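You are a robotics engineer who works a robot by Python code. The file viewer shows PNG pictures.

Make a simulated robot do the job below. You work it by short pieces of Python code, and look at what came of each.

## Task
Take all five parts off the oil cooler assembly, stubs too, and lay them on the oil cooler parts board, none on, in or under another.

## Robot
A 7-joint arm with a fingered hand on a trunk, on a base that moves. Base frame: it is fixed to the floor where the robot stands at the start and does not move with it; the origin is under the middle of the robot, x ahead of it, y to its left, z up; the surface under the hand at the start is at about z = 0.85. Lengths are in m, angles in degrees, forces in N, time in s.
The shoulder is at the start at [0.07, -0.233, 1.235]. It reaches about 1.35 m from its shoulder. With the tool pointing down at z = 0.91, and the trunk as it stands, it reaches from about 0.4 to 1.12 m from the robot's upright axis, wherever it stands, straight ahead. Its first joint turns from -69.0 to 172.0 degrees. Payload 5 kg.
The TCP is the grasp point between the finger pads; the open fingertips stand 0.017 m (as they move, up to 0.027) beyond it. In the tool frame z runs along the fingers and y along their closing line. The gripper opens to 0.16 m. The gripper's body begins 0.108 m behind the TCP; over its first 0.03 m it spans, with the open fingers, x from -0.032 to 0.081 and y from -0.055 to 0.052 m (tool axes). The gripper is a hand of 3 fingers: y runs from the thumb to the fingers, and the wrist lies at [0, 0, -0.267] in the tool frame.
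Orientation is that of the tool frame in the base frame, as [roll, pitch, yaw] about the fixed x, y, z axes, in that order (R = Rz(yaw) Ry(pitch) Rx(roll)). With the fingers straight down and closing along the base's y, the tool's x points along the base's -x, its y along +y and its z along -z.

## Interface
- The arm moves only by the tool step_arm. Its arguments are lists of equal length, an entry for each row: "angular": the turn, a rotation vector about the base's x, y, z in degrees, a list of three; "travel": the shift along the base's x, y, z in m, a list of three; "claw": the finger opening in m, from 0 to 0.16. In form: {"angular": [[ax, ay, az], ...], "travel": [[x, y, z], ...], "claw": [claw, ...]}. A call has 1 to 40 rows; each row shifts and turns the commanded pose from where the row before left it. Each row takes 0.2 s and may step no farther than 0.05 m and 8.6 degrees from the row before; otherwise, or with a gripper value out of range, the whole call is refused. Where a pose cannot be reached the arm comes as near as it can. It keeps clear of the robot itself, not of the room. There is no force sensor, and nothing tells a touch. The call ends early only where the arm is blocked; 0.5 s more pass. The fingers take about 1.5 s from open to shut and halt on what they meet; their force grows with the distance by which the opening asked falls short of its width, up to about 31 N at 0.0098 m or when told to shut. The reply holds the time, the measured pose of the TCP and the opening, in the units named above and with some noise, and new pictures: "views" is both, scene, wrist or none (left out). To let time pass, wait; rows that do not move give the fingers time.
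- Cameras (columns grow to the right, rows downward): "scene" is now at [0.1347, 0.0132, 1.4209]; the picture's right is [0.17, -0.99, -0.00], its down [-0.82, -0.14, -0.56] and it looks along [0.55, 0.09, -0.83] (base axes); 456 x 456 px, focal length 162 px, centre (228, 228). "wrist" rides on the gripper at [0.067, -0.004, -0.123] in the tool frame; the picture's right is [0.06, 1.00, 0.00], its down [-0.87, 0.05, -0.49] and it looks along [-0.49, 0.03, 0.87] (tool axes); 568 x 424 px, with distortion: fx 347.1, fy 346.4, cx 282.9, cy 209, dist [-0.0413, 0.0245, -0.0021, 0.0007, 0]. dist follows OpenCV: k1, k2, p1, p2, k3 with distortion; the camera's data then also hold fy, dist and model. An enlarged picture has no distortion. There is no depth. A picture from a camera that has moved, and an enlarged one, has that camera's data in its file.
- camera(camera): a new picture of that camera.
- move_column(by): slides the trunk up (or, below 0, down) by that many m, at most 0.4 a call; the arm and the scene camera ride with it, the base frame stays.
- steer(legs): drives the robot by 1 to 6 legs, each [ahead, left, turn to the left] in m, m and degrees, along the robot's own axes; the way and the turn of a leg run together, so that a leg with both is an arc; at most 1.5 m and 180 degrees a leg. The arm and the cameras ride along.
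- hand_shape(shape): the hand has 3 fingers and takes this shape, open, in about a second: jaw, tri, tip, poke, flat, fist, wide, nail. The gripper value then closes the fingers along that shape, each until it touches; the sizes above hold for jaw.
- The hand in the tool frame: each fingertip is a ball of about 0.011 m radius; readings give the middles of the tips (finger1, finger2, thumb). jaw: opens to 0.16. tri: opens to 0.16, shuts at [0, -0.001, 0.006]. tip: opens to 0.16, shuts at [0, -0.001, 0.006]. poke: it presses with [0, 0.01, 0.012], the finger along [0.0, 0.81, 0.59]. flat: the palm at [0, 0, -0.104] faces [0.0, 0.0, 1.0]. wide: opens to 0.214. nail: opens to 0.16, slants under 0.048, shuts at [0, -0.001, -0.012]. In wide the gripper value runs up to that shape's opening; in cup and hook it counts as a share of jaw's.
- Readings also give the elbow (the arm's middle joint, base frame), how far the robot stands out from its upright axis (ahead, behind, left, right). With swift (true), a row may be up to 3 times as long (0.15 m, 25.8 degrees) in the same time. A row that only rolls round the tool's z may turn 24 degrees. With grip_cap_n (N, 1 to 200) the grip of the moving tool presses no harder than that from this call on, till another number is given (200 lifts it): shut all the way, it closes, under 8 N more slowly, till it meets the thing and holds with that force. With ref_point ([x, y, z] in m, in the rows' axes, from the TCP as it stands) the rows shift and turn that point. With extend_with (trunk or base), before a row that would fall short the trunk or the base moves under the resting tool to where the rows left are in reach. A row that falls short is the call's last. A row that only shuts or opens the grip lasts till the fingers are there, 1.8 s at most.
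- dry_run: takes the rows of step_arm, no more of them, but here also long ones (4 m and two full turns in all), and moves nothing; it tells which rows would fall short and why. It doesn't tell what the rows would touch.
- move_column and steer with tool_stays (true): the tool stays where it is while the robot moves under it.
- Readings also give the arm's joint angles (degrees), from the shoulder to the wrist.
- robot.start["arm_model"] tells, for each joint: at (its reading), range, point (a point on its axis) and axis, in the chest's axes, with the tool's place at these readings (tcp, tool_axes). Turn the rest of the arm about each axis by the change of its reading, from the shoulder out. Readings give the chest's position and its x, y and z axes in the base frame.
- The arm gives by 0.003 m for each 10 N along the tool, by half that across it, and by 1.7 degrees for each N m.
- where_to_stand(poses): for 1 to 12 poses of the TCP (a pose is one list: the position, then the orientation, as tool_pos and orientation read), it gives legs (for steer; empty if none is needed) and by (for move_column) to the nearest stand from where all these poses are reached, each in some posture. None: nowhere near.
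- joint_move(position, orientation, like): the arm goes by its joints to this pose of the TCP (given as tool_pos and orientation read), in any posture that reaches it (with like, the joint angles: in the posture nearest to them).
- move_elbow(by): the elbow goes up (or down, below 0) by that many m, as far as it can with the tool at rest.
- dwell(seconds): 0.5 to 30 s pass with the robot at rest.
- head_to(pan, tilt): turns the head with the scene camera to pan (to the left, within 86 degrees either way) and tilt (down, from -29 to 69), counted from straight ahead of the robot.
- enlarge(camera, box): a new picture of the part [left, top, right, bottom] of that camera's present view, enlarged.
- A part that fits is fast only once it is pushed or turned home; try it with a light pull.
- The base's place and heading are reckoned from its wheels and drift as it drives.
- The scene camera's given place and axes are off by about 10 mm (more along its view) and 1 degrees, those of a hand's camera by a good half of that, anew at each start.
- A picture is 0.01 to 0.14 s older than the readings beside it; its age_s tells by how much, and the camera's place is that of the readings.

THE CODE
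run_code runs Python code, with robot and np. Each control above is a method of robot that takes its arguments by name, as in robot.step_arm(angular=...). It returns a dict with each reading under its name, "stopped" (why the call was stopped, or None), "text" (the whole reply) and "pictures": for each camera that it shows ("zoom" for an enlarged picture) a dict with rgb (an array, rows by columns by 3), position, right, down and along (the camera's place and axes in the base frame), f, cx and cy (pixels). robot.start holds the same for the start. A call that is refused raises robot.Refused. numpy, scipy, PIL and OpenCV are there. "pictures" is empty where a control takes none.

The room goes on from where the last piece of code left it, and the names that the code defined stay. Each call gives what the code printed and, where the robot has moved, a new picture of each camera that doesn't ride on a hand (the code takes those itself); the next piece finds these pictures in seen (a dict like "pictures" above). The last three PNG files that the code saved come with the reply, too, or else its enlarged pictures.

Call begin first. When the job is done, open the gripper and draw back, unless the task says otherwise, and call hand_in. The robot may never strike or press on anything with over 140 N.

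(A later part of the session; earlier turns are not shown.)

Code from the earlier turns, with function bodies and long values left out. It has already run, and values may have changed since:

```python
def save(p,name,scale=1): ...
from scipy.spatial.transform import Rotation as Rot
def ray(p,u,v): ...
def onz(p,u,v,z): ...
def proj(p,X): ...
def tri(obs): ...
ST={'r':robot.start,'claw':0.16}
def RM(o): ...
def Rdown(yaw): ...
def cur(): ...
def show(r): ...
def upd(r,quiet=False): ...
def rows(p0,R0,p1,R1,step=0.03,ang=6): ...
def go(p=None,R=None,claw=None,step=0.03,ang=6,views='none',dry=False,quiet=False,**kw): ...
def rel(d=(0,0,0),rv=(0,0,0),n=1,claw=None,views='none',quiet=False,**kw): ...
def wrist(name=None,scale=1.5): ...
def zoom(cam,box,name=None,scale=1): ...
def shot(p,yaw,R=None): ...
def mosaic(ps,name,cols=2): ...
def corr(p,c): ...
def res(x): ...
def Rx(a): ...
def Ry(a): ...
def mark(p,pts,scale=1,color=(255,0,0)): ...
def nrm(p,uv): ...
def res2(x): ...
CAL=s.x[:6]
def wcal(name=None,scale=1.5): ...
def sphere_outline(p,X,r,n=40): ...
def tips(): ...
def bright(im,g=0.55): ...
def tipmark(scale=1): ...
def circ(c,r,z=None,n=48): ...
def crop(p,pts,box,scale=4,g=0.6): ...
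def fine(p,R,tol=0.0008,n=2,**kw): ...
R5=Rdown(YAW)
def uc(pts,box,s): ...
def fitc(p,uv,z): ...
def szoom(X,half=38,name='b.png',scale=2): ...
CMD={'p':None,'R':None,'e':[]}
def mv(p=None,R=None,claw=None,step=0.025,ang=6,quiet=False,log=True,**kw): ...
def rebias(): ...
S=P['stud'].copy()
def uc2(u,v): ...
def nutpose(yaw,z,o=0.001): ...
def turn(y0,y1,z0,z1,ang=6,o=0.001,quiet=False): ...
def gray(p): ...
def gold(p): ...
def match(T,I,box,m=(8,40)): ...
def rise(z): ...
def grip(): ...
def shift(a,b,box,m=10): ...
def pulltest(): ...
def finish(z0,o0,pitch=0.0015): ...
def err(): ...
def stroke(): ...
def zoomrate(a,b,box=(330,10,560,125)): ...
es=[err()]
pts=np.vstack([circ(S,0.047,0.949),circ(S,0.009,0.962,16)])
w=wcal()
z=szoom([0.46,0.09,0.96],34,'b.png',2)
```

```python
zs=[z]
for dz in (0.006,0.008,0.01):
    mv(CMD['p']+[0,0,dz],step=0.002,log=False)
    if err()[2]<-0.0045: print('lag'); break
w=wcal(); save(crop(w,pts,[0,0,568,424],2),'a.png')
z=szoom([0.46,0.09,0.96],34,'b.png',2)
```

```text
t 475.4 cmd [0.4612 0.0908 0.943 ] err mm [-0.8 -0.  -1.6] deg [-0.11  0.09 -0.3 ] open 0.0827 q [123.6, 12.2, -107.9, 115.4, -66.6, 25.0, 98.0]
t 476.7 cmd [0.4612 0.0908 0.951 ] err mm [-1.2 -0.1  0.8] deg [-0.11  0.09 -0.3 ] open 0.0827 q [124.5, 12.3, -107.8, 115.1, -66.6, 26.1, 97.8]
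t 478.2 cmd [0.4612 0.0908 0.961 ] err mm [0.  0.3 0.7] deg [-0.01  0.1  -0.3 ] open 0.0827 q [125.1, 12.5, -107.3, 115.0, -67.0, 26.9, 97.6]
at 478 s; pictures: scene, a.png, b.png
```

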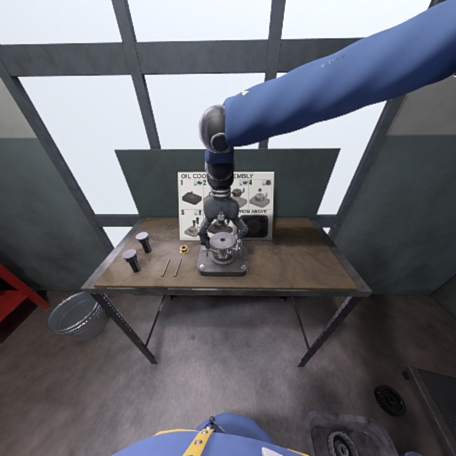

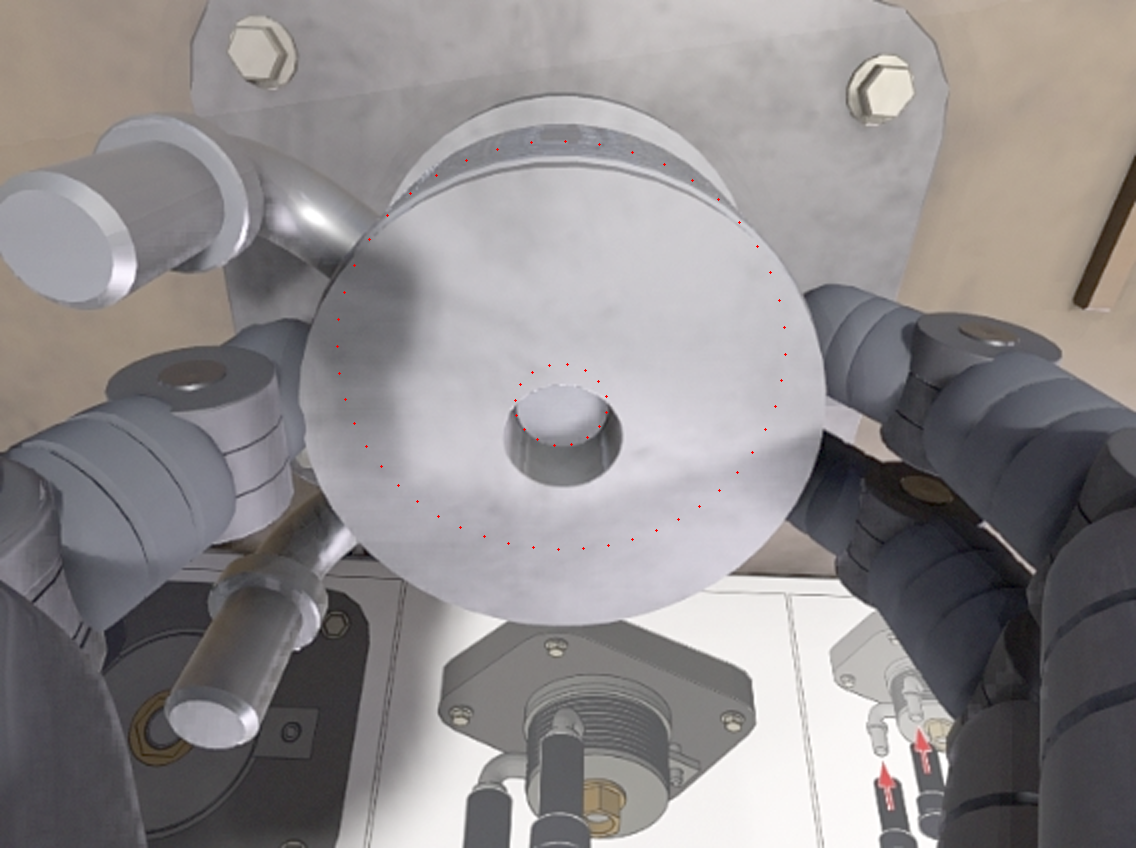

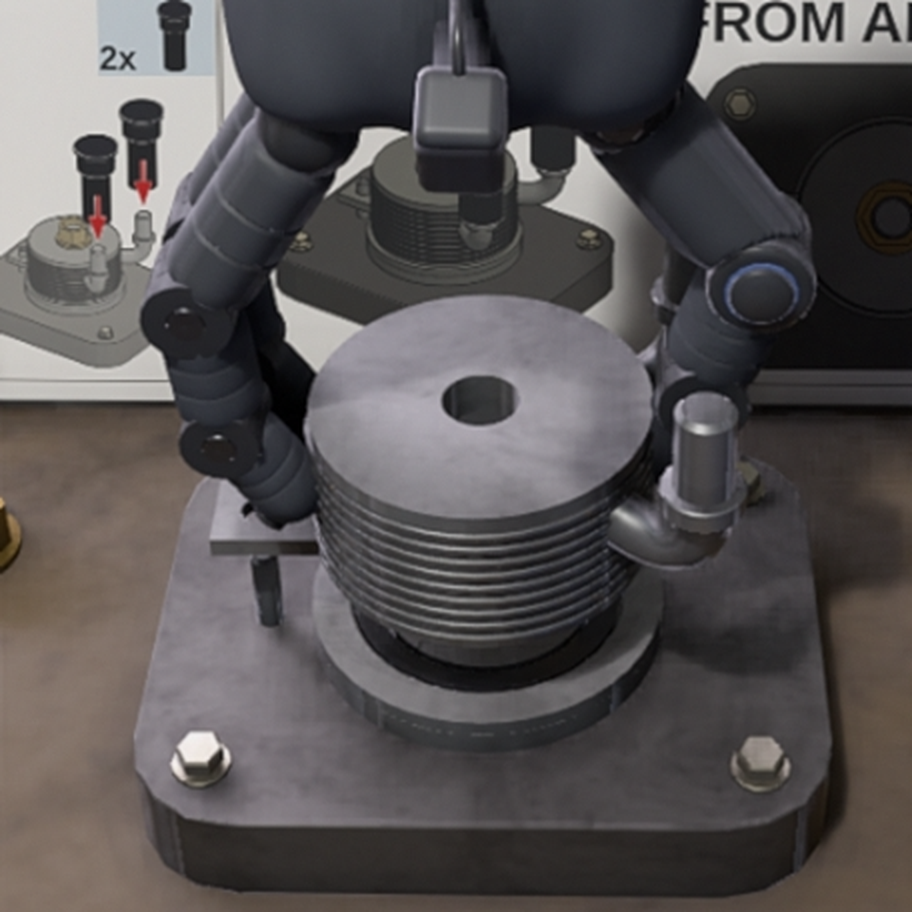

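```python
for dz in (0.015,0.015,0.015,0.025):
    mv(CMD['p']+[0,0,dz],step=0.003,log=False)
    if err()[2]<-0.0045: print('lag'); break
w=wcal('a.png',1.5)
z=szoom([0.46,0.09,0.96],34,'b.png',2)
```

```text
t 479.7 cmd [0.4612 0.0908 0.976 ] err mm [ 0.3 -0.6  0.5] deg [-0.01  0.1  -0.3 ] open 0.0827 q [126.0, 12.7, -106.6, 114.5, -67.8, 28.3, 97.1]
t 481.4 cmd [0.4612 0.0908 0.991 ] err mm [0.3 0.6 0.5] deg [-0.01  0.1  -0.3 ] open 0.0827 q [127.1, 12.8, -106.3, 114.0, -68.1, 29.7, 96.6]
t 482.7 cmd [0.4612 0.0908 1.006 ] err mm [-1.4  0.2  0.6] deg [-0.01  0.1  -0.3 ] open 0.0827 q [128.1, 13.0, -105.6, 113.6, -68.9, 31.1, 96.1]
t 484.9 cmd [0.4612 0.0908 1.031 ] err mm [-0.3 -0.   0.6] deg [-0.01  0.1  -0.3 ] open 0.0827 q [129.8, 13.2, -104.9, 112.6, -69.8, 33.4, 95.1]
at 485 s; pictures: scene, a.png, b.png
```

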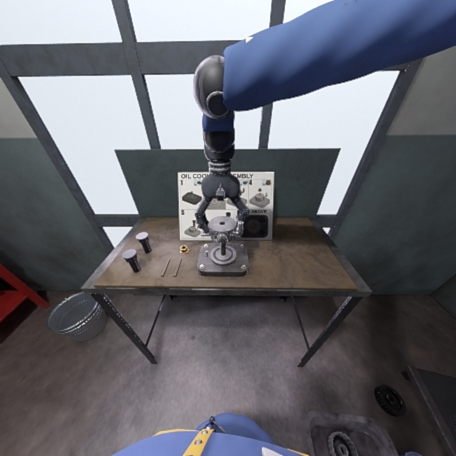

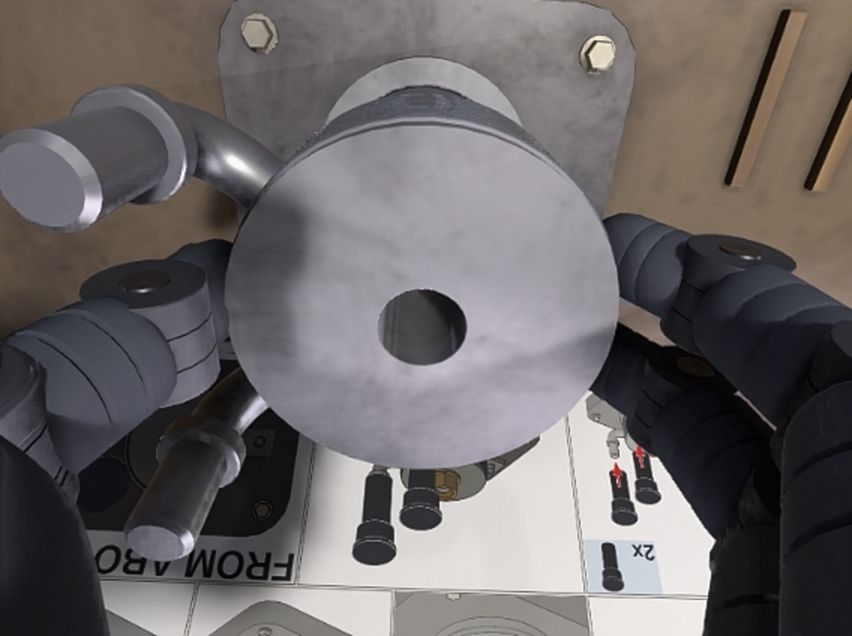

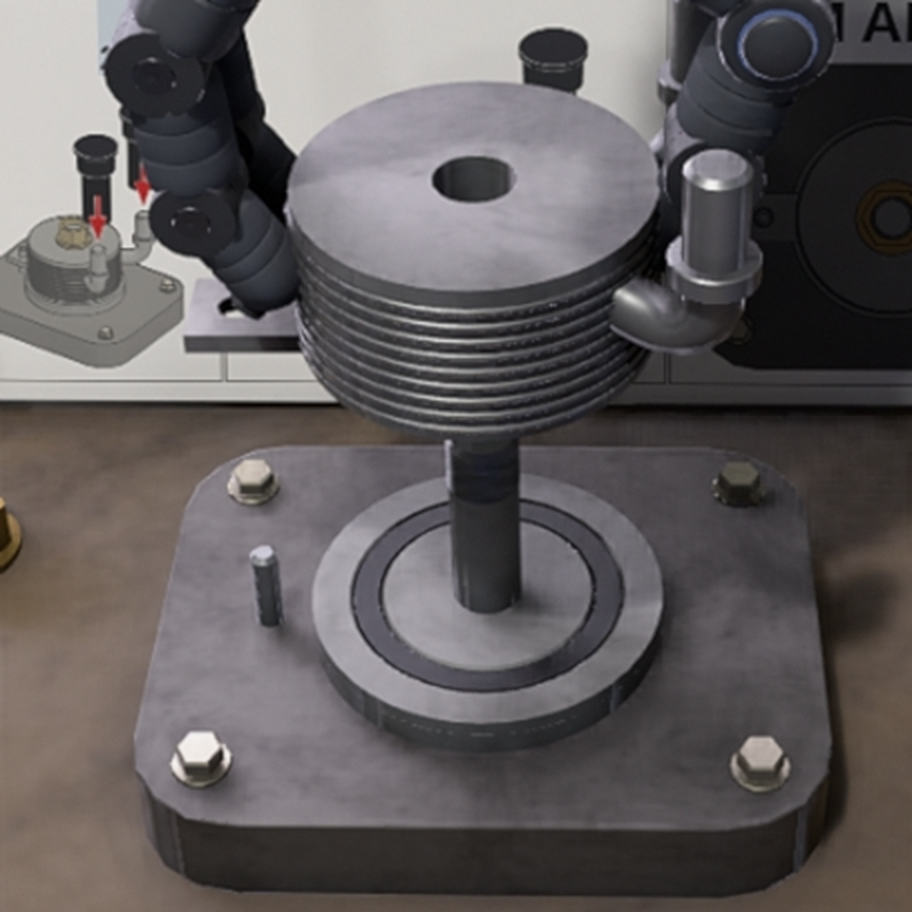

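```python
cp=np.array([0.575,-0.23])
print(robot.dry_run(angular=[[0,0,0]]*3,travel=[[0.02,-0.3,0],[cp[0]-0.481,cp[1]+0.209,-0.03],[0,0,-0.1]],claw=[0]*3)['text'])
mv([0.48,-0.21,1.03],step=0.02,log=False); es=[err()]
mv([cp[0],cp[1],0.99],step=0.015,log=False); es.append(err())
mv([cp[0],cp[1],0.92],step=0.01,log=False); es.append(err()); print(np.mean(es,0))
upd(robot.head_to(pan=-18,tilt=35),True)
w=wcal('a.png',1.5)
z=szoom([cp[0],cp[1],0.91],45,'b.png',2)
```

```text
every row is in reach
fingertips at the last pose, as now bent (base frame): [[0.555, -0.18, 0.896], [0.585, -0.178, 0.896], [0.58, -0.285, 0.896]]
t 488.7 cmd [ 0.48 -0.21  1.03] err mm [-0.1  0.3 -1.4] deg [-0.01  0.1  -0.3 ] open 0.0827 q [139.2, 39.7, -121.1, 122.5, -73.1, 31.9, 72.2]
t 490.6 cmd [ 0.575 -0.23   0.99 ] err mm [-0.2 -0.8  0.5] deg [-0.01  0.1  -0.3 ] open 0.0827 q [133.4, 36.6, -125.4, 110.8, -71.8, 28.7, 62.9]
t 492.5 cmd [ 0.575 -0.23   0.92 ] err mm [-0.4 -0.1 -0.2] deg [-0.11  0.09 -0.3 ] open 0.0827 q [128.7, 37.0, -127.0, 112.6, -67.9, 23.0, 65.0]
[-0.0002 -0.0002 -0.0004 -0.0423  0.0965 -0.3   ]
at 494 s; pictures: scene, a.png, b.png
```

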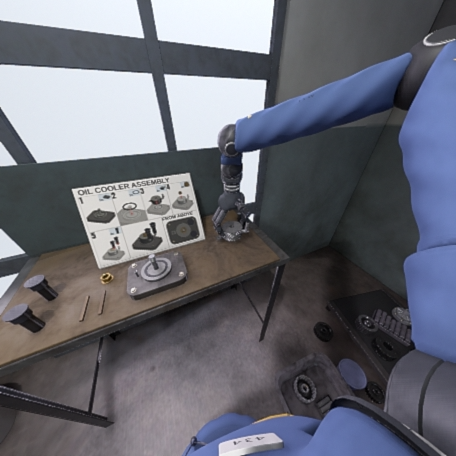

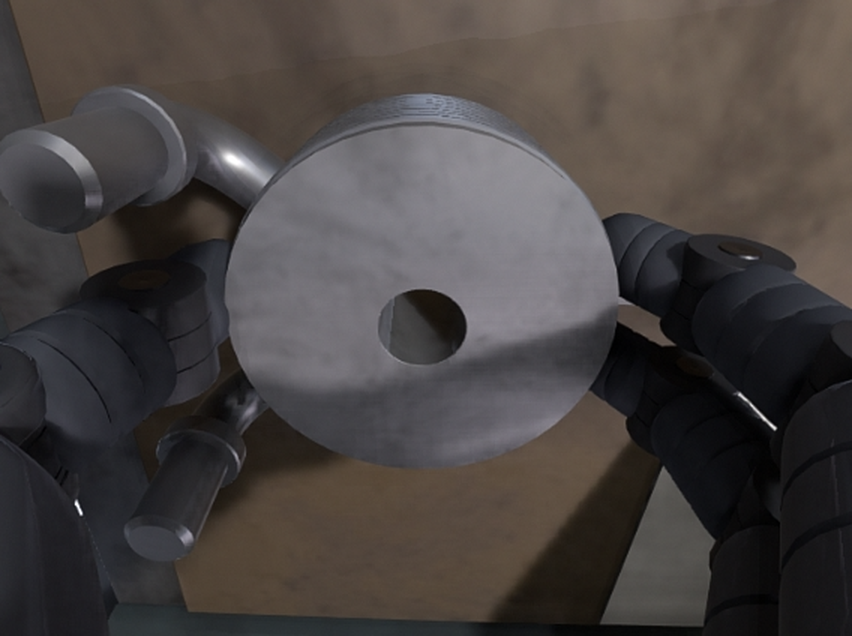

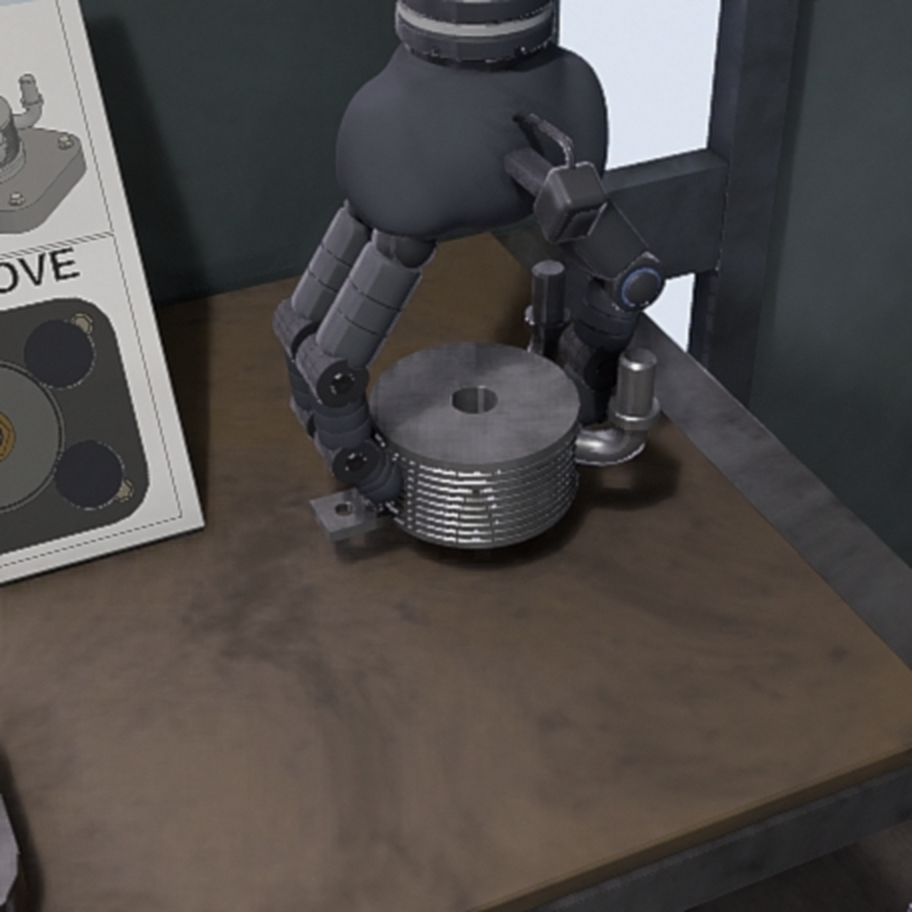

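```python
mv([cp[0],cp[1],0.906],step=0.004,log=False); robot.dwell(seconds=0.5); a=wrist()
for zz in (0.904,0.902,0.900,0.898,0.896,0.894,0.892):
    mv([cp[0],cp[1],zz],log=False); robot.dwell(seconds=0.5); b=wrist()
    s=shift(a,b,(105,385,170,413),8); s2=shift(a,b,(12,12,45,50),8); print(zz,s,s2); a=b
    if abs(s[1])<0.7: break
save(b,'a.png',1.5); z=szoom([cp[0],cp[1],0.89],30,'b.png',2)
```

```text
t 495.0 cmd [ 0.575 -0.23   0.906] err mm [ 0.1  1.3 -2.1] deg [-0.01  0.1  -0.3 ] open 0.0827 q [127.5, 37.2, -127.1, 112.8, -67.4, 21.7, 65.2]
t 496.1 cmd [ 0.575 -0.23   0.904] err mm [ 0.7 -0.2 -0.9] deg [-0.01  0.1  -0.3 ] open 0.0827 q [127.3, 37.1, -127.1, 112.7, -67.3, 21.6, 65.3]
0.904 [-2.      2.6667  0.9851] [-5.3333 -1.      0.7819]
t 497.3 cmd [ 0.575 -0.23   0.902] err mm [-1.  -0.8 -0.3] deg [-0.01  0.1  -0.3 ] open 0.0827 q [127.2, 37.2, -127.1, 112.9, -67.3, 21.4, 65.3]
0.902 [-0.6667  2.      0.9859] [-2.      1.3333  0.8051]
t 498.2 cmd [ 0.575 -0.23   0.9  ] err mm [ 0.5 -0.4 -0.5] deg [-0.01  0.1  -0.3 ] open 0.0827 q [127.0, 37.1, -127.1, 112.8, -67.2, 21.2, 65.3]
0.9 [-1.3333  2.      0.9854] [-3.     -0.3333  0.7952]
t 499.5 cmd [ 0.575 -0.23   0.898] err mm [-1.1  0.4  0.2] deg [-0.01  0.1  -0.3 ] open 0.0827 q [126.9, 37.2, -127.1, 112.9, -67.2, 21.1, 65.4]
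0.898 [-1.      1.3333  0.9898] [-1.3333  2.6667  0.8273]
t 500.6 cmd [ 0.575 -0.23   0.896] err mm [ 0.5 -0.8  0.3] deg [-0.01  0.1  -0.3 ] open 0.0826 q [126.7, 37.2, -127.1, 112.8, -67.1, 21.0, 65.3]
0.896 [-1.      0.6667  0.9919] [-2.3333 -0.6667  0.8012]
at 501 s; pictures: scene, a.png, b.png
```

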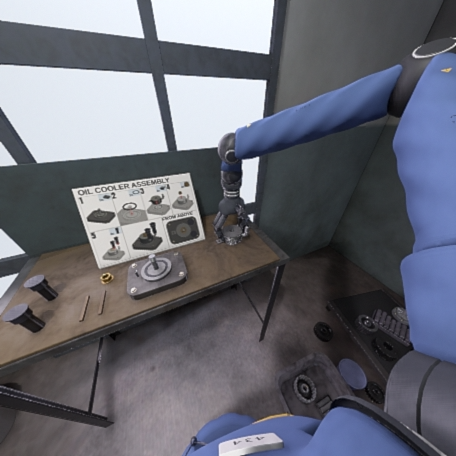

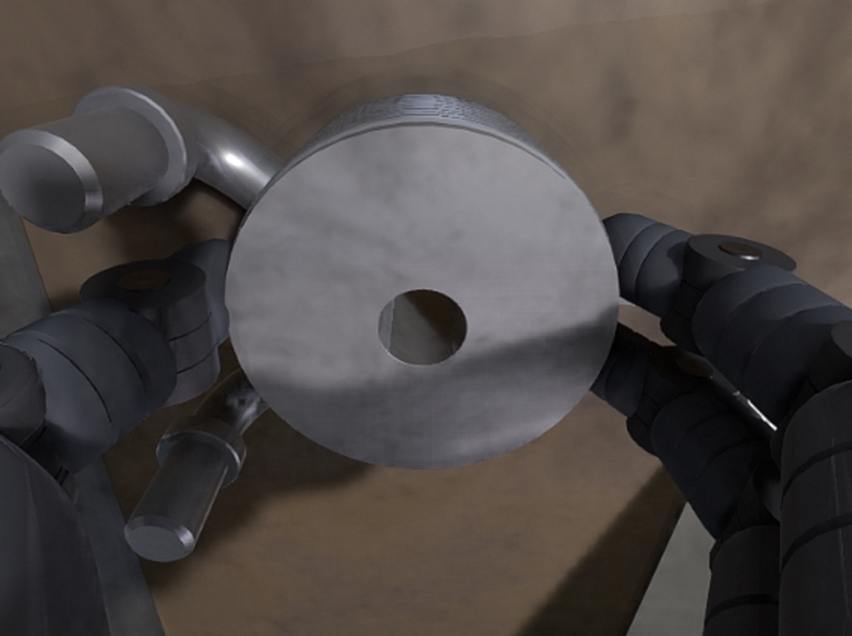

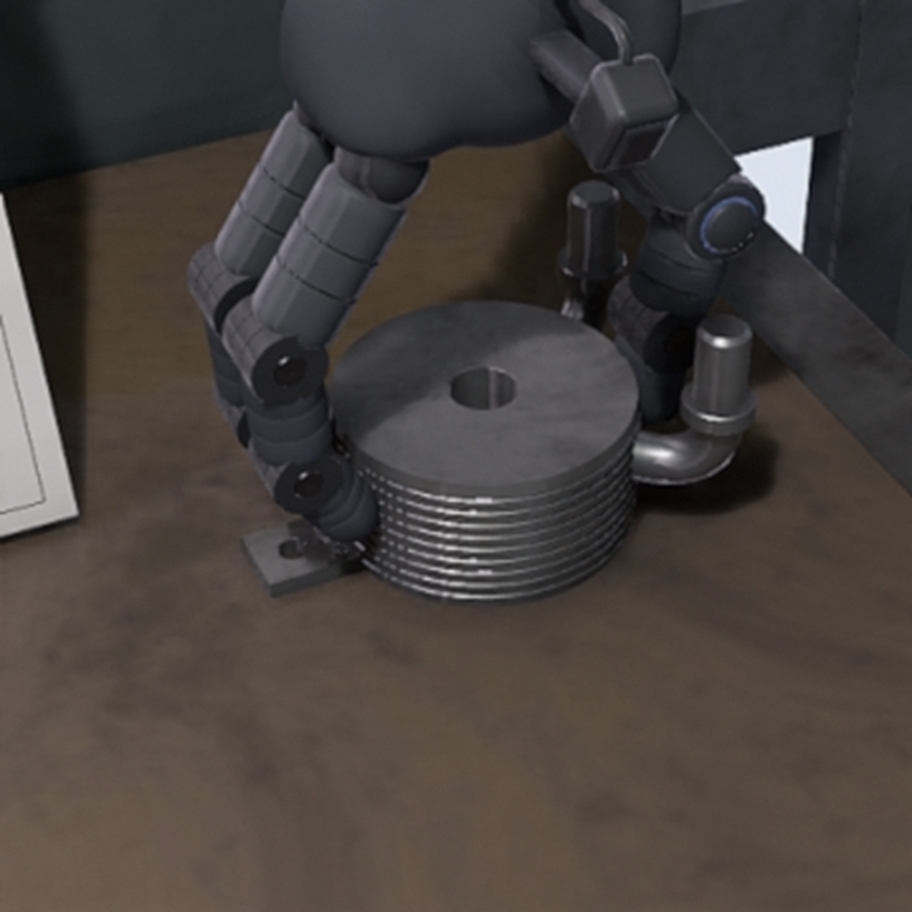

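```python
mv([cp[0],cp[1],0.8968],log=False)
mv(claw=0.115,log=False); robot.dwell(seconds=1.0)
mv([cp[0],cp[1],0.95],step=0.008,log=False); es=[err()]
mv([cp[0]-0.03,cp[1],1.03],step=0.02,log=False); es.append(err())
z=szoom([cp[0],cp[1],0.89],30,'c.png',1.5)
mv([0.44,-0.05,1.03],log=False); es.append(err())
mv([0.435,0.09,1.0],log=False); es.append(err()); print(np.mean(es,0))
upd(robot.head_to(pan=7,tilt=35),True)
w=wcal(); G=[w]; save(crop(w,np.array([[0,0,-5.]]),[150,20,420,270],4),'a.png')
z=szoom([0.46,0.09,0.90],20,'b.png',2)
```

```text
t 501.8 cmd [ 0.575  -0.23    0.8968] err mm [ 0.8 -1.  -0.3] deg [-0.01  0.1  -0.3 ] open 0.0826 q [127.2, 37.0, -127.6, 112.8, -66.7, 21.3, 65.4]
t 503.3 cmd [ 0.575  -0.23    0.8968] err mm [ 0.3 -1.  -0.3] deg [-0.11  0.09 -0.3 ] open 0.1119 q [127.2, 37.0, -127.6, 112.9, -66.7, 21.2, 65.4]
t 506.3 cmd [ 0.575 -0.23   0.95 ] err mm [ 0.6  0.3 -0.7] deg [-0.11  0.09 -0.3 ] open 0.1119 q [130.8, 36.8, -126.3, 111.8, -69.5, 25.5, 64.2]
t 507.8 cmd [ 0.545 -0.23   1.03 ] err mm [-0.9  0.2 -0.8] deg [-0.1  -0.01 -0.3 ] open 0.1119 q [137.3, 37.8, -124.2, 113.7, -73.7, 31.5, 64.2]
t 510.0 cmd [ 0.44 -0.05  1.03] err mm [ 0.4 -0.2 -1. ] deg [-0.2  -0.02 -0.3 ] open 0.1121 q [135.3, 26.4, -111.4, 123.8, -67.8, 33.1, 91.0]
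t 511.6 cmd [0.435 0.09  1.   ] err mm [ 0.4 -0.7 -1.1] deg [-0.31  0.07 -0.4 ] open 0.1121 q [130.6, 12.7, -107.6, 117.3, -64.4, 31.3, 100.4]
[ 0.0001 -0.0001 -0.0009 -0.1788  0.0338 -0.3249]
at 513 s; pictures: scene, c.png, a.png, b.png
```

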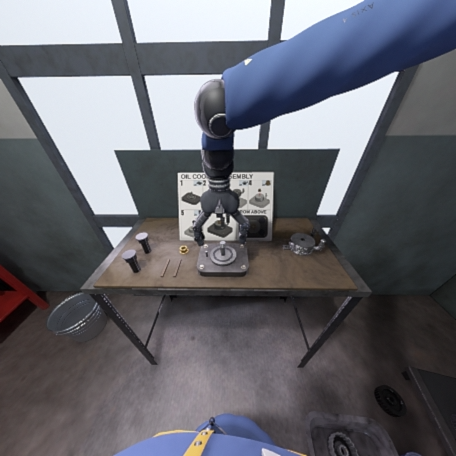

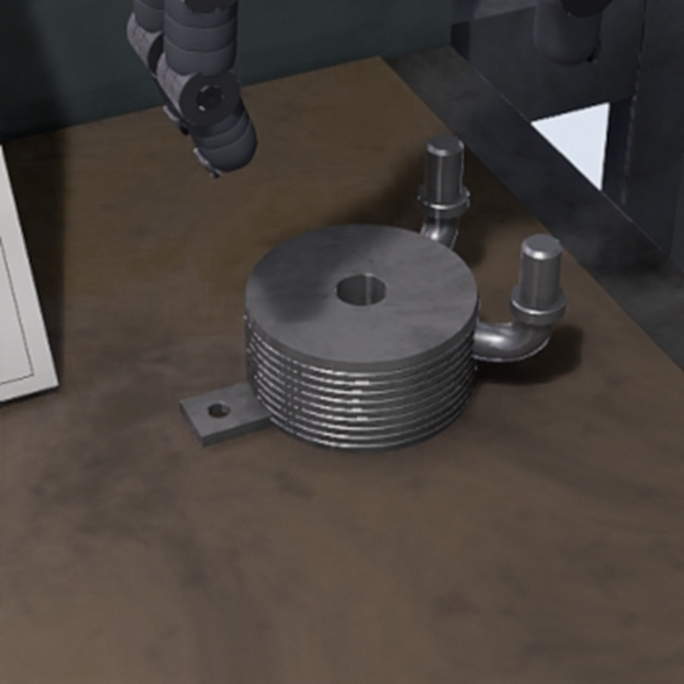

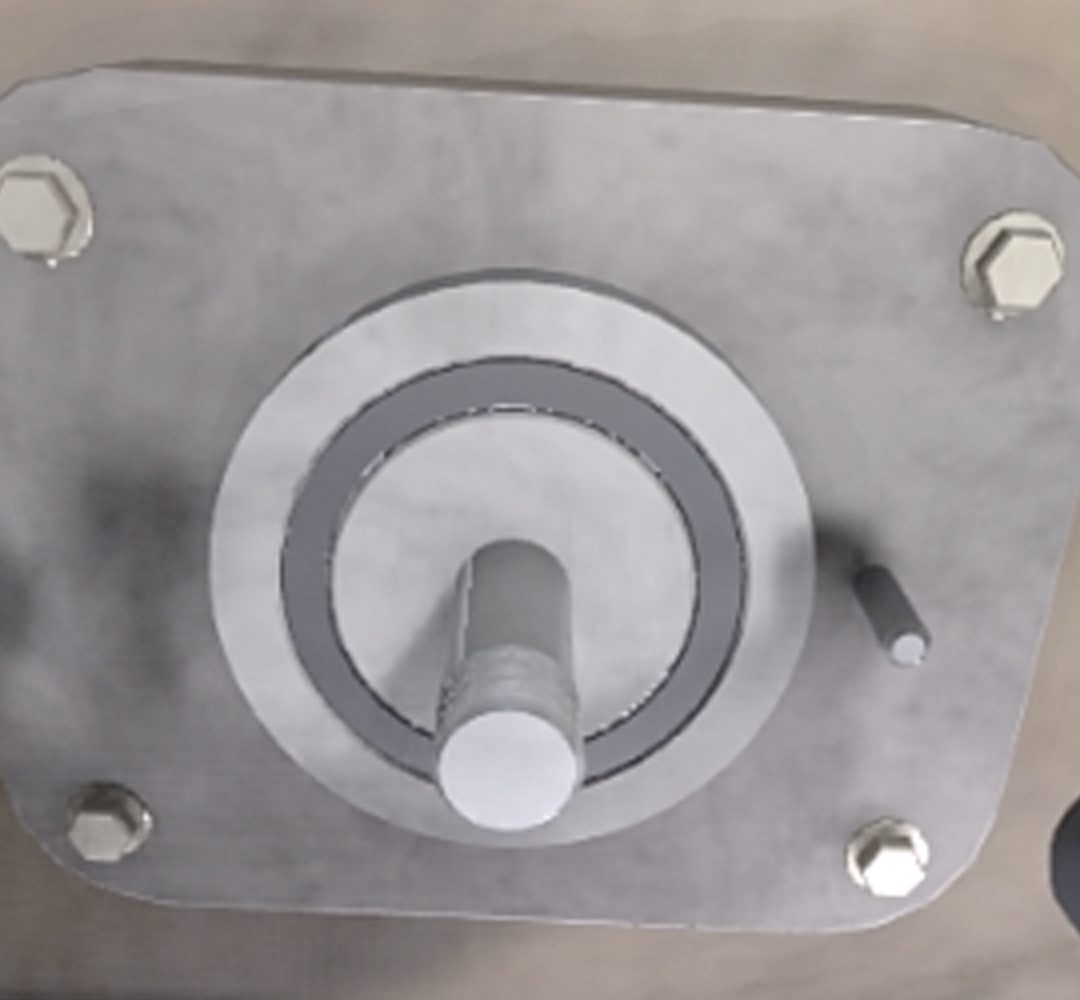

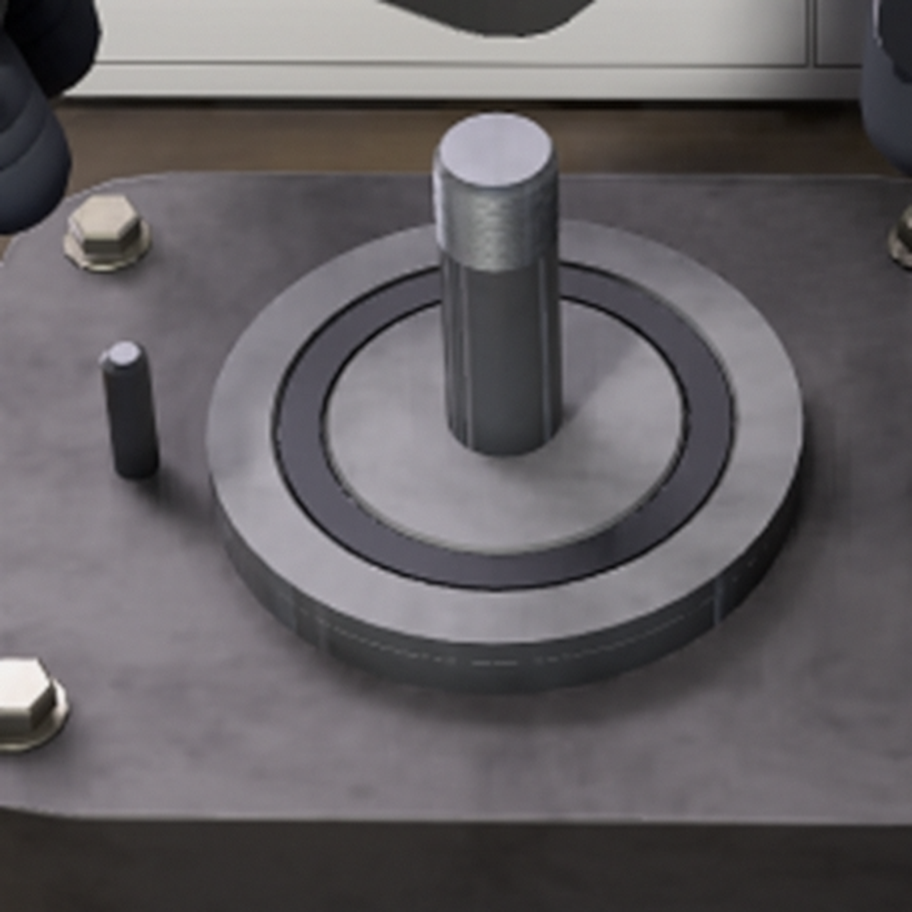

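```python
CMD['p']=CMD['p']+[0,0,-0.0008]; CMD['R']=Rot.from_rotvec([-0.15,0.03,-0.32],degrees=True)*CMD['R']
mv([0.40,0.091,0.99],R5,claw=0.13,log=False)
Rt=Rot.from_rotvec(R5.apply([0,1,0])*-22,degrees=True)*R5
mv([0.405,0.086,0.95],Rt,step=0.01,ang=4,log=False); upd(robot.dwell(seconds=0.5),True)
w=wcal('a.png',2); G.append(w)
def wz(w,X,half,name,scale=1.5):
    u,v=proj(w,X)[0]; hh=half*424/568
    return corr(zoom('wrist',[u-half,v-hh,u+half,v+hh],name,scale),CAL)
z1=wz(w,[0.425,0.088,0.90],48,'b.png',2)
z2=wz(w,[0.49,0.115,0.90],48,'c.png',2)
```

```text
t 513.7 cmd [0.4   0.091 0.99 ] err mm [-0.6 -0.3  1. ] deg [-0.19 -0.12  0.3 ] open 0.1296 q [130.3, 12.8, -105.8, 121.4, -63.5, 29.9, 104.6]
t 515.3 cmd [0.405 0.086 0.95 ] err mm [ 0.1 -0.3  1. ] deg [ 0.17  0.22 -0.03] open 0.1296 q [131.9, 9.0, -107.1, 133.8, -64.7, 3.7, 118.0]
at 516 s; pictures: scene, a.png, b.png, c.png
```

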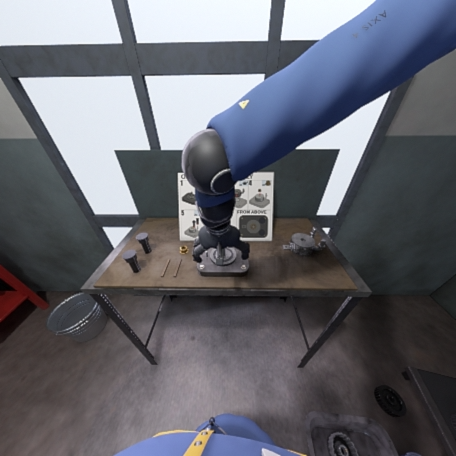

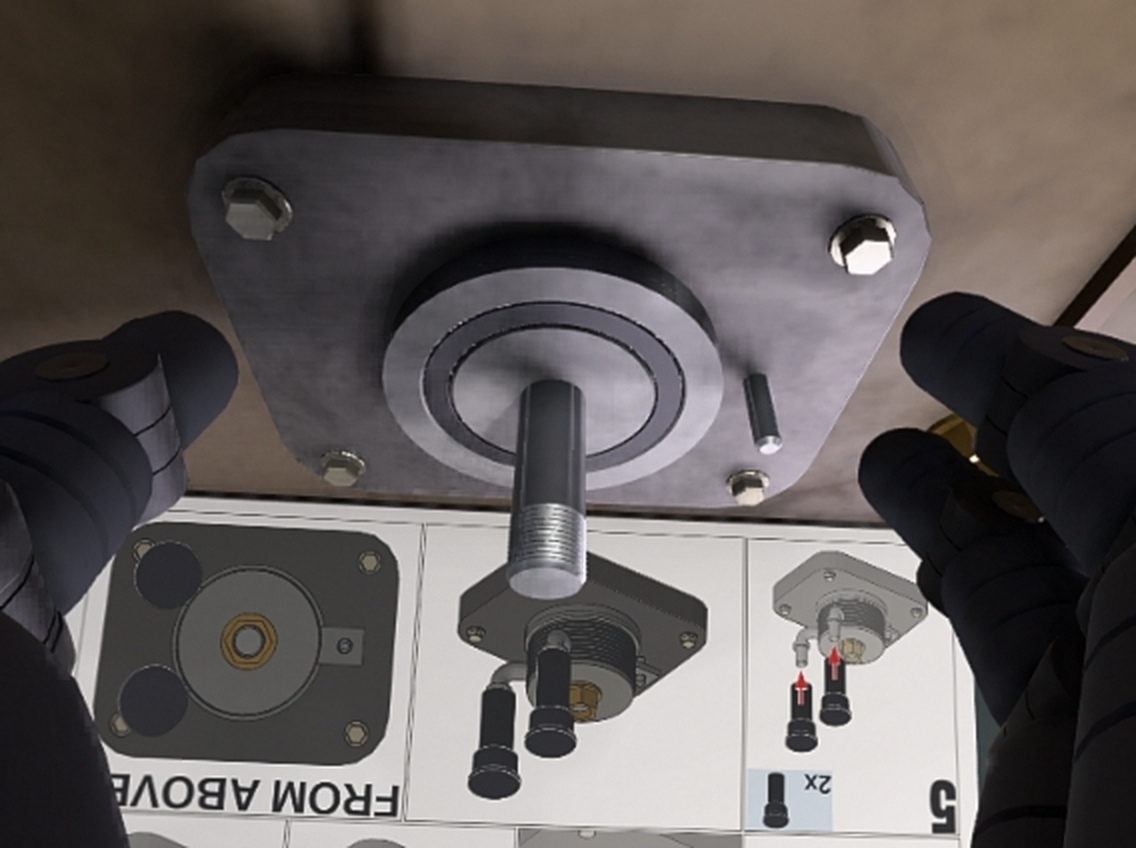

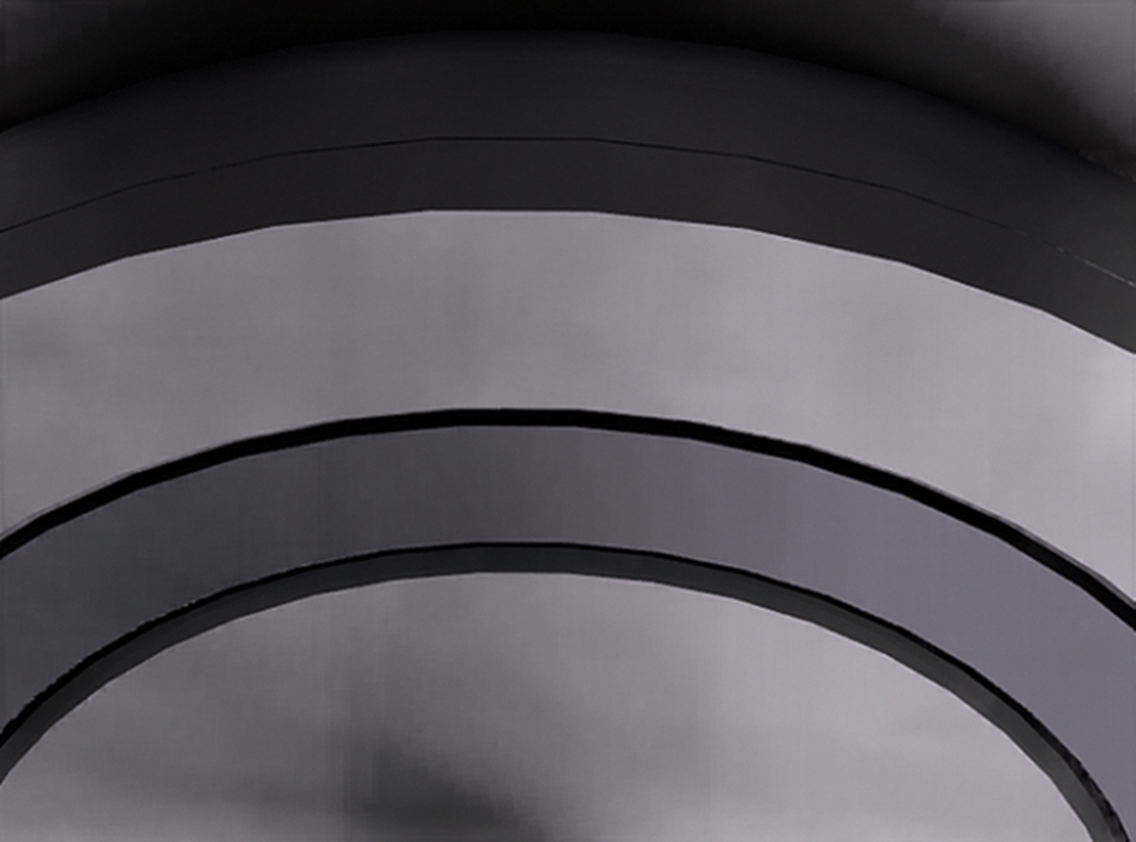

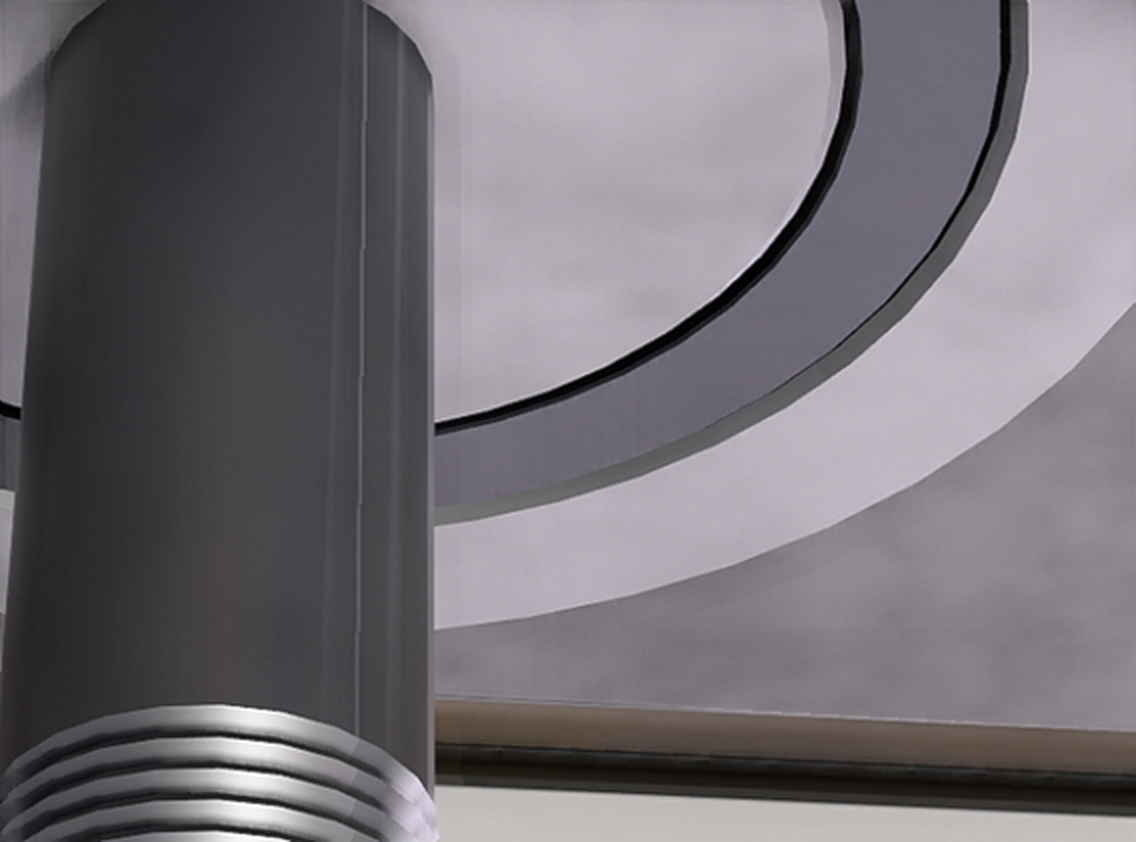

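```python
mv([0.40,0.08,1.05],R5,log=False)
hp=robot.camera(camera='scene')['pictures']['scene']['position']; print(hp)
for p in ([0.22,0.0,1.33],[0.26,0.0,1.33],[0.30,0.0,1.33]):
    print(p,robot.dry_run(angular=[[0,0,-5.4]],travel=[list(map(float,np.array(p)-CMD['p']))],claw=[0.07])['text'])
```

```text
t 517.2 cmd [0.4  0.08 1.05] err mm [-0.9  0.6  1.7] deg [ 0.32 -0.17  0.3 ] open 0.1296 q [134.6, 15.0, -104.0, 120.1, -65.3, 35.6, 102.1]
[0.0157 0.009  1.3548]
[0.22, 0.0, 1.33] every row is in reach
fingertips at the last pose, as now bent (base frame): [[0.205, 0.075, 1.324], [0.235, 0.076, 1.324], [0.22, -0.077, 1.325]]
[0.26, 0.0, 1.33] every row is in reach
fingertips at the last pose, as now bent (base frame): [[0.245, 0.075, 1.324], [0.275, 0.076, 1.324], [0.26, -0.077, 1.325]]
[0.3, 0.0, 1.33] every row is in reach
fingertips at the last pose, as now bent (base frame): [[0.285, 0.075, 1.324], [0.315, 0.076, 1.324], [0.3, -0.077, 1.325]]
at 517 s; pictures: scene
```

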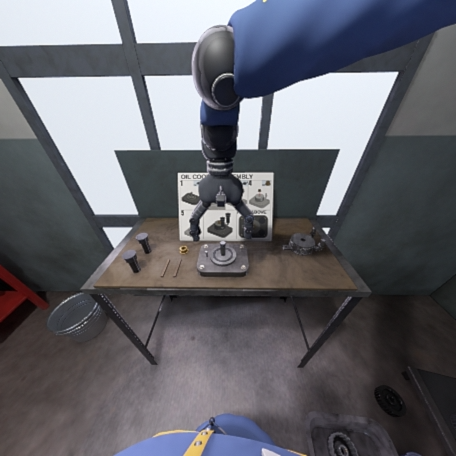

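```python
r=upd(robot.head_to(pan=0,tilt=0),True); hp=r['pictures']['scene']['position']; print(hp)
mv([0.36,0.02,1.25],Rdown(0),claw=0.07,log=False)
mv([0.24,hp[1],hp[2]+0.012],Rdown(0),step=0.02,log=False); upd(robot.dwell(seconds=0.8),True)
print(ST['r']['fingertips'])
T=tips()
z0=szoom(T.mean(0)+[0,0,0.03],75,'a.png',2)
zt=szoom(T[2],19,'b.png',2); zf=szoom(T[0],19,'c.png',2); print(zt['f'],zt['position'],T)
```

```text
[ 0.0215 -0.0036  1.4194]
t 520.8 cmd [0.36 0.02 1.25] err mm [-0.5 -1.3  1.8] deg [ 0.4 -0.2  0.1] open 0.0694 q [152.7, 20.9, -104.2, 114.4, -72.1, 56.4, 95.3]
t 523.3 cmd [ 0.24   -0.0036  1.4314] err mm [ 21.1   3.  -30.6] deg [ 0.7  0.1 -0. ] open 0.0699 q [169.8, 19.5, -107.3, 106.9, -83.6, 74.6, 79.5]
[[0.0142, 0.0464, 0.006], [-0.0145, 0.0452, 0.0064], [-0.0002, -0.0475, 0.0058]]
1950.1 [ 0.0189 -0.0042  1.4197] [[ 0.2468  0.0459  1.3953]
 [ 0.2755  0.0447  1.3948]
 [ 0.2612 -0.048   1.3945]]
at 524 s; pictures: scene, a.png, b.png, c.png
```

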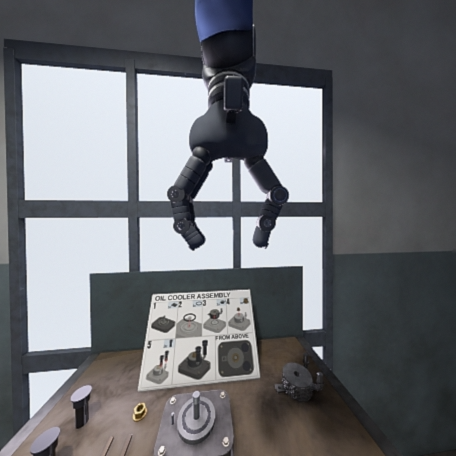

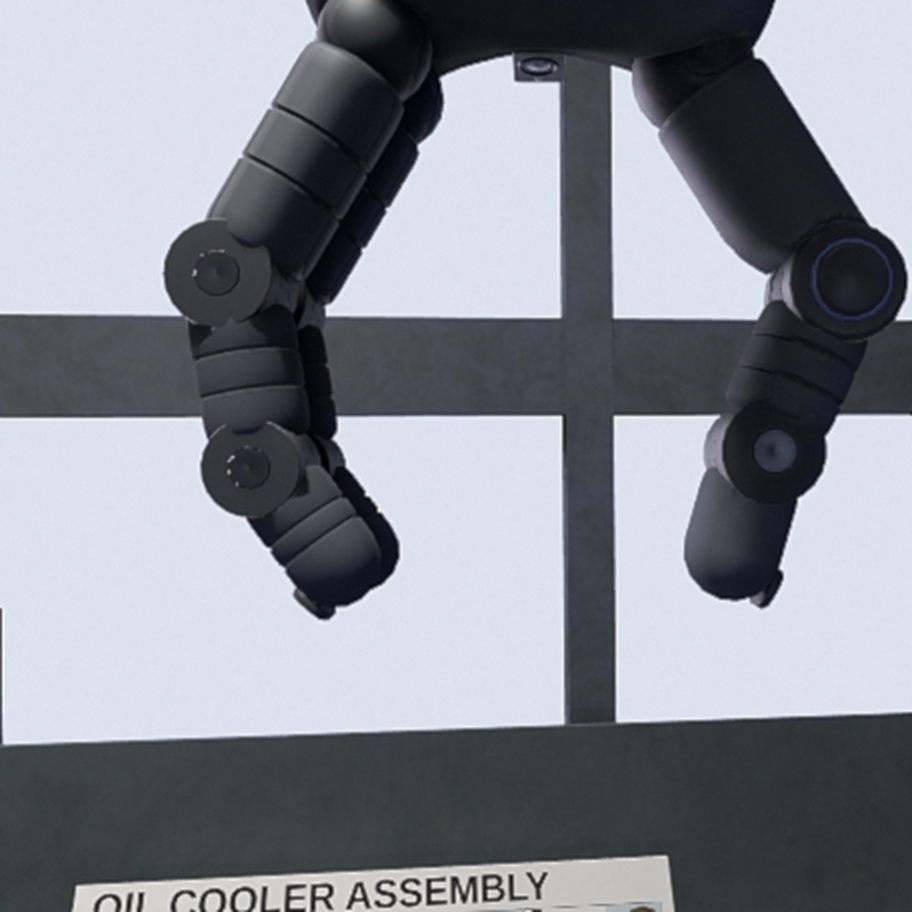

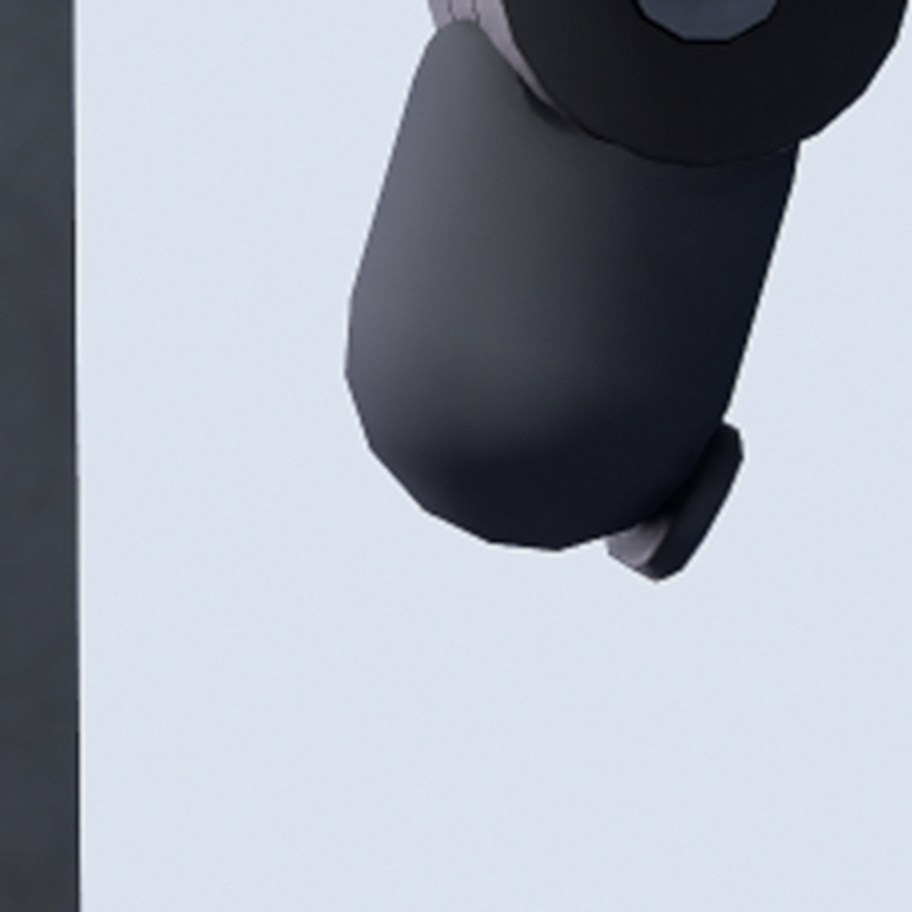

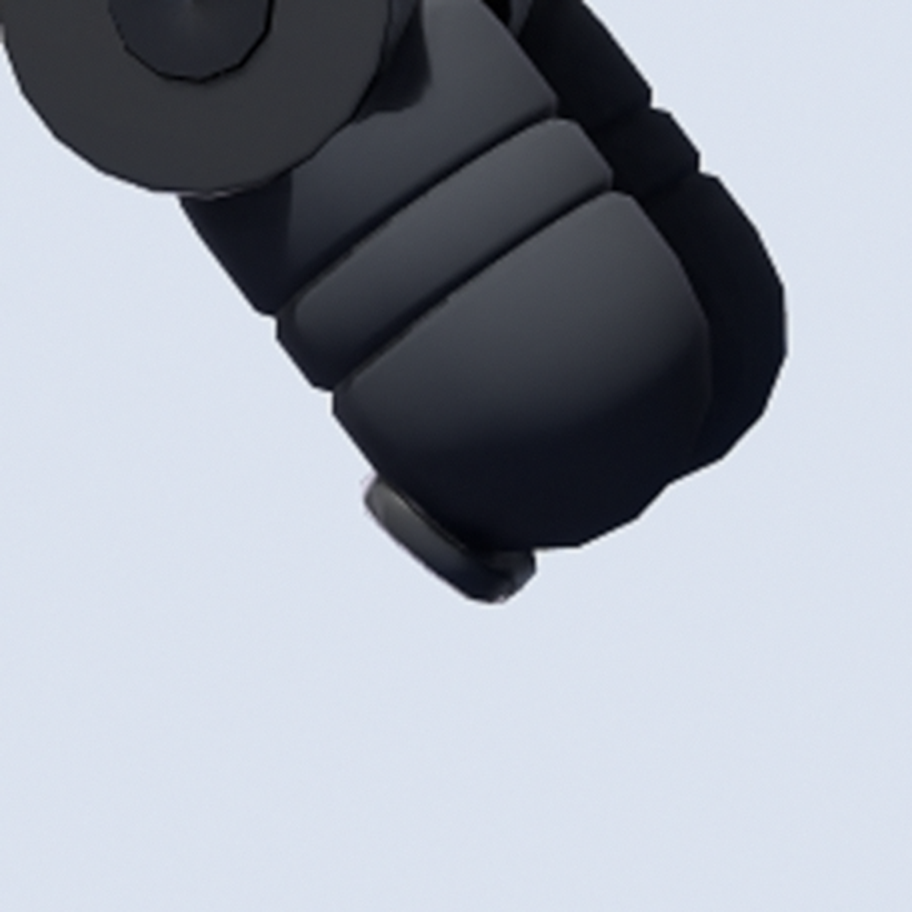

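```python
CMD['p'],CMD['R']=cur()
r=upd(robot.head_to(pan=0,tilt=30),True); hp=r['pictures']['scene']['position']; print(hp)
mv([0.25,hp[1]+0.056,hp[2]+0.018],Rdown(0),step=0.02,log=False); upd(robot.dwell(seconds=0.8),True)
T=tips(); zt=szoom(T[2]+[0,-0.006,-0.006],19,'a.png',2); print(zt['f'],zt['position'],zt['along'],T[2])
mv([0.25,hp[1]-0.052,hp[2]+0.018],Rdown(0),step=0.02,log=False); upd(robot.dwell(seconds=0.8),True)
T=tips(); zf=szoom(T[0]+[0,0.004,-0.006],19,'b.png',2); print(zf['f'],T[0])
mv([0.25,hp[1],hp[2]+0.018],Rdown(-60),step=0.02,log=False); mv([0.27,hp[1],hp[2]-0.01],Rdown(-90),step=0.02,log=False); upd(robot.dwell(seconds=0.8),True)
T=tips(); zd=szoom(T[2]+[0,0,-0.004],28,'c.png',2); print(zd['f'],T[2])
```

```text
[ 0.0173 -0.004   1.364 ]
t 527.2 cmd [0.25  0.052 1.382] err mm [-0.5  1.8  0.2] deg [ 0.  -0.3  0.1] open 0.0699 q [168.0, 16.7, -103.4, 107.8, -75.3, 73.4, 91.9]
1950.1 [ 0.0173 -0.0037  1.3644] [ 0.8653 -0.0006 -0.5013] [0.2501 0.0066 1.3766]
t 529.5 cmd [ 0.25  -0.056  1.382] err mm [-1.  11.5 -2.7] deg [ 0.6 -0.3  0. ] open 0.07 q [169.5, 24.9, -106.0, 112.8, -83.3, 72.8, 81.5]
1950.1 [0.2352 0.0028 1.3741]
t 532.9 cmd [ 0.25  -0.004  1.382] err mm [-1.  11.9 -1.5] deg [-0.17 -0.1   0.1 ] open 0.07 q [168.6, 20.2, -104.6, 110.3, -79.4, 73.2, 146.8]
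t 534.8 cmd [ 0.27  -0.004  1.354] err mm [-4.6 11.4  3.2] deg [-0.28 -0.31  5.8 ] open 0.07 q [162.3, 21.4, -99.2, 111.4, -83.3, 68.5, 172.4]
1323.3 [0.2191 0.0018 1.3514]
at 536 s; pictures: scene, a.png, b.png, c.png
```

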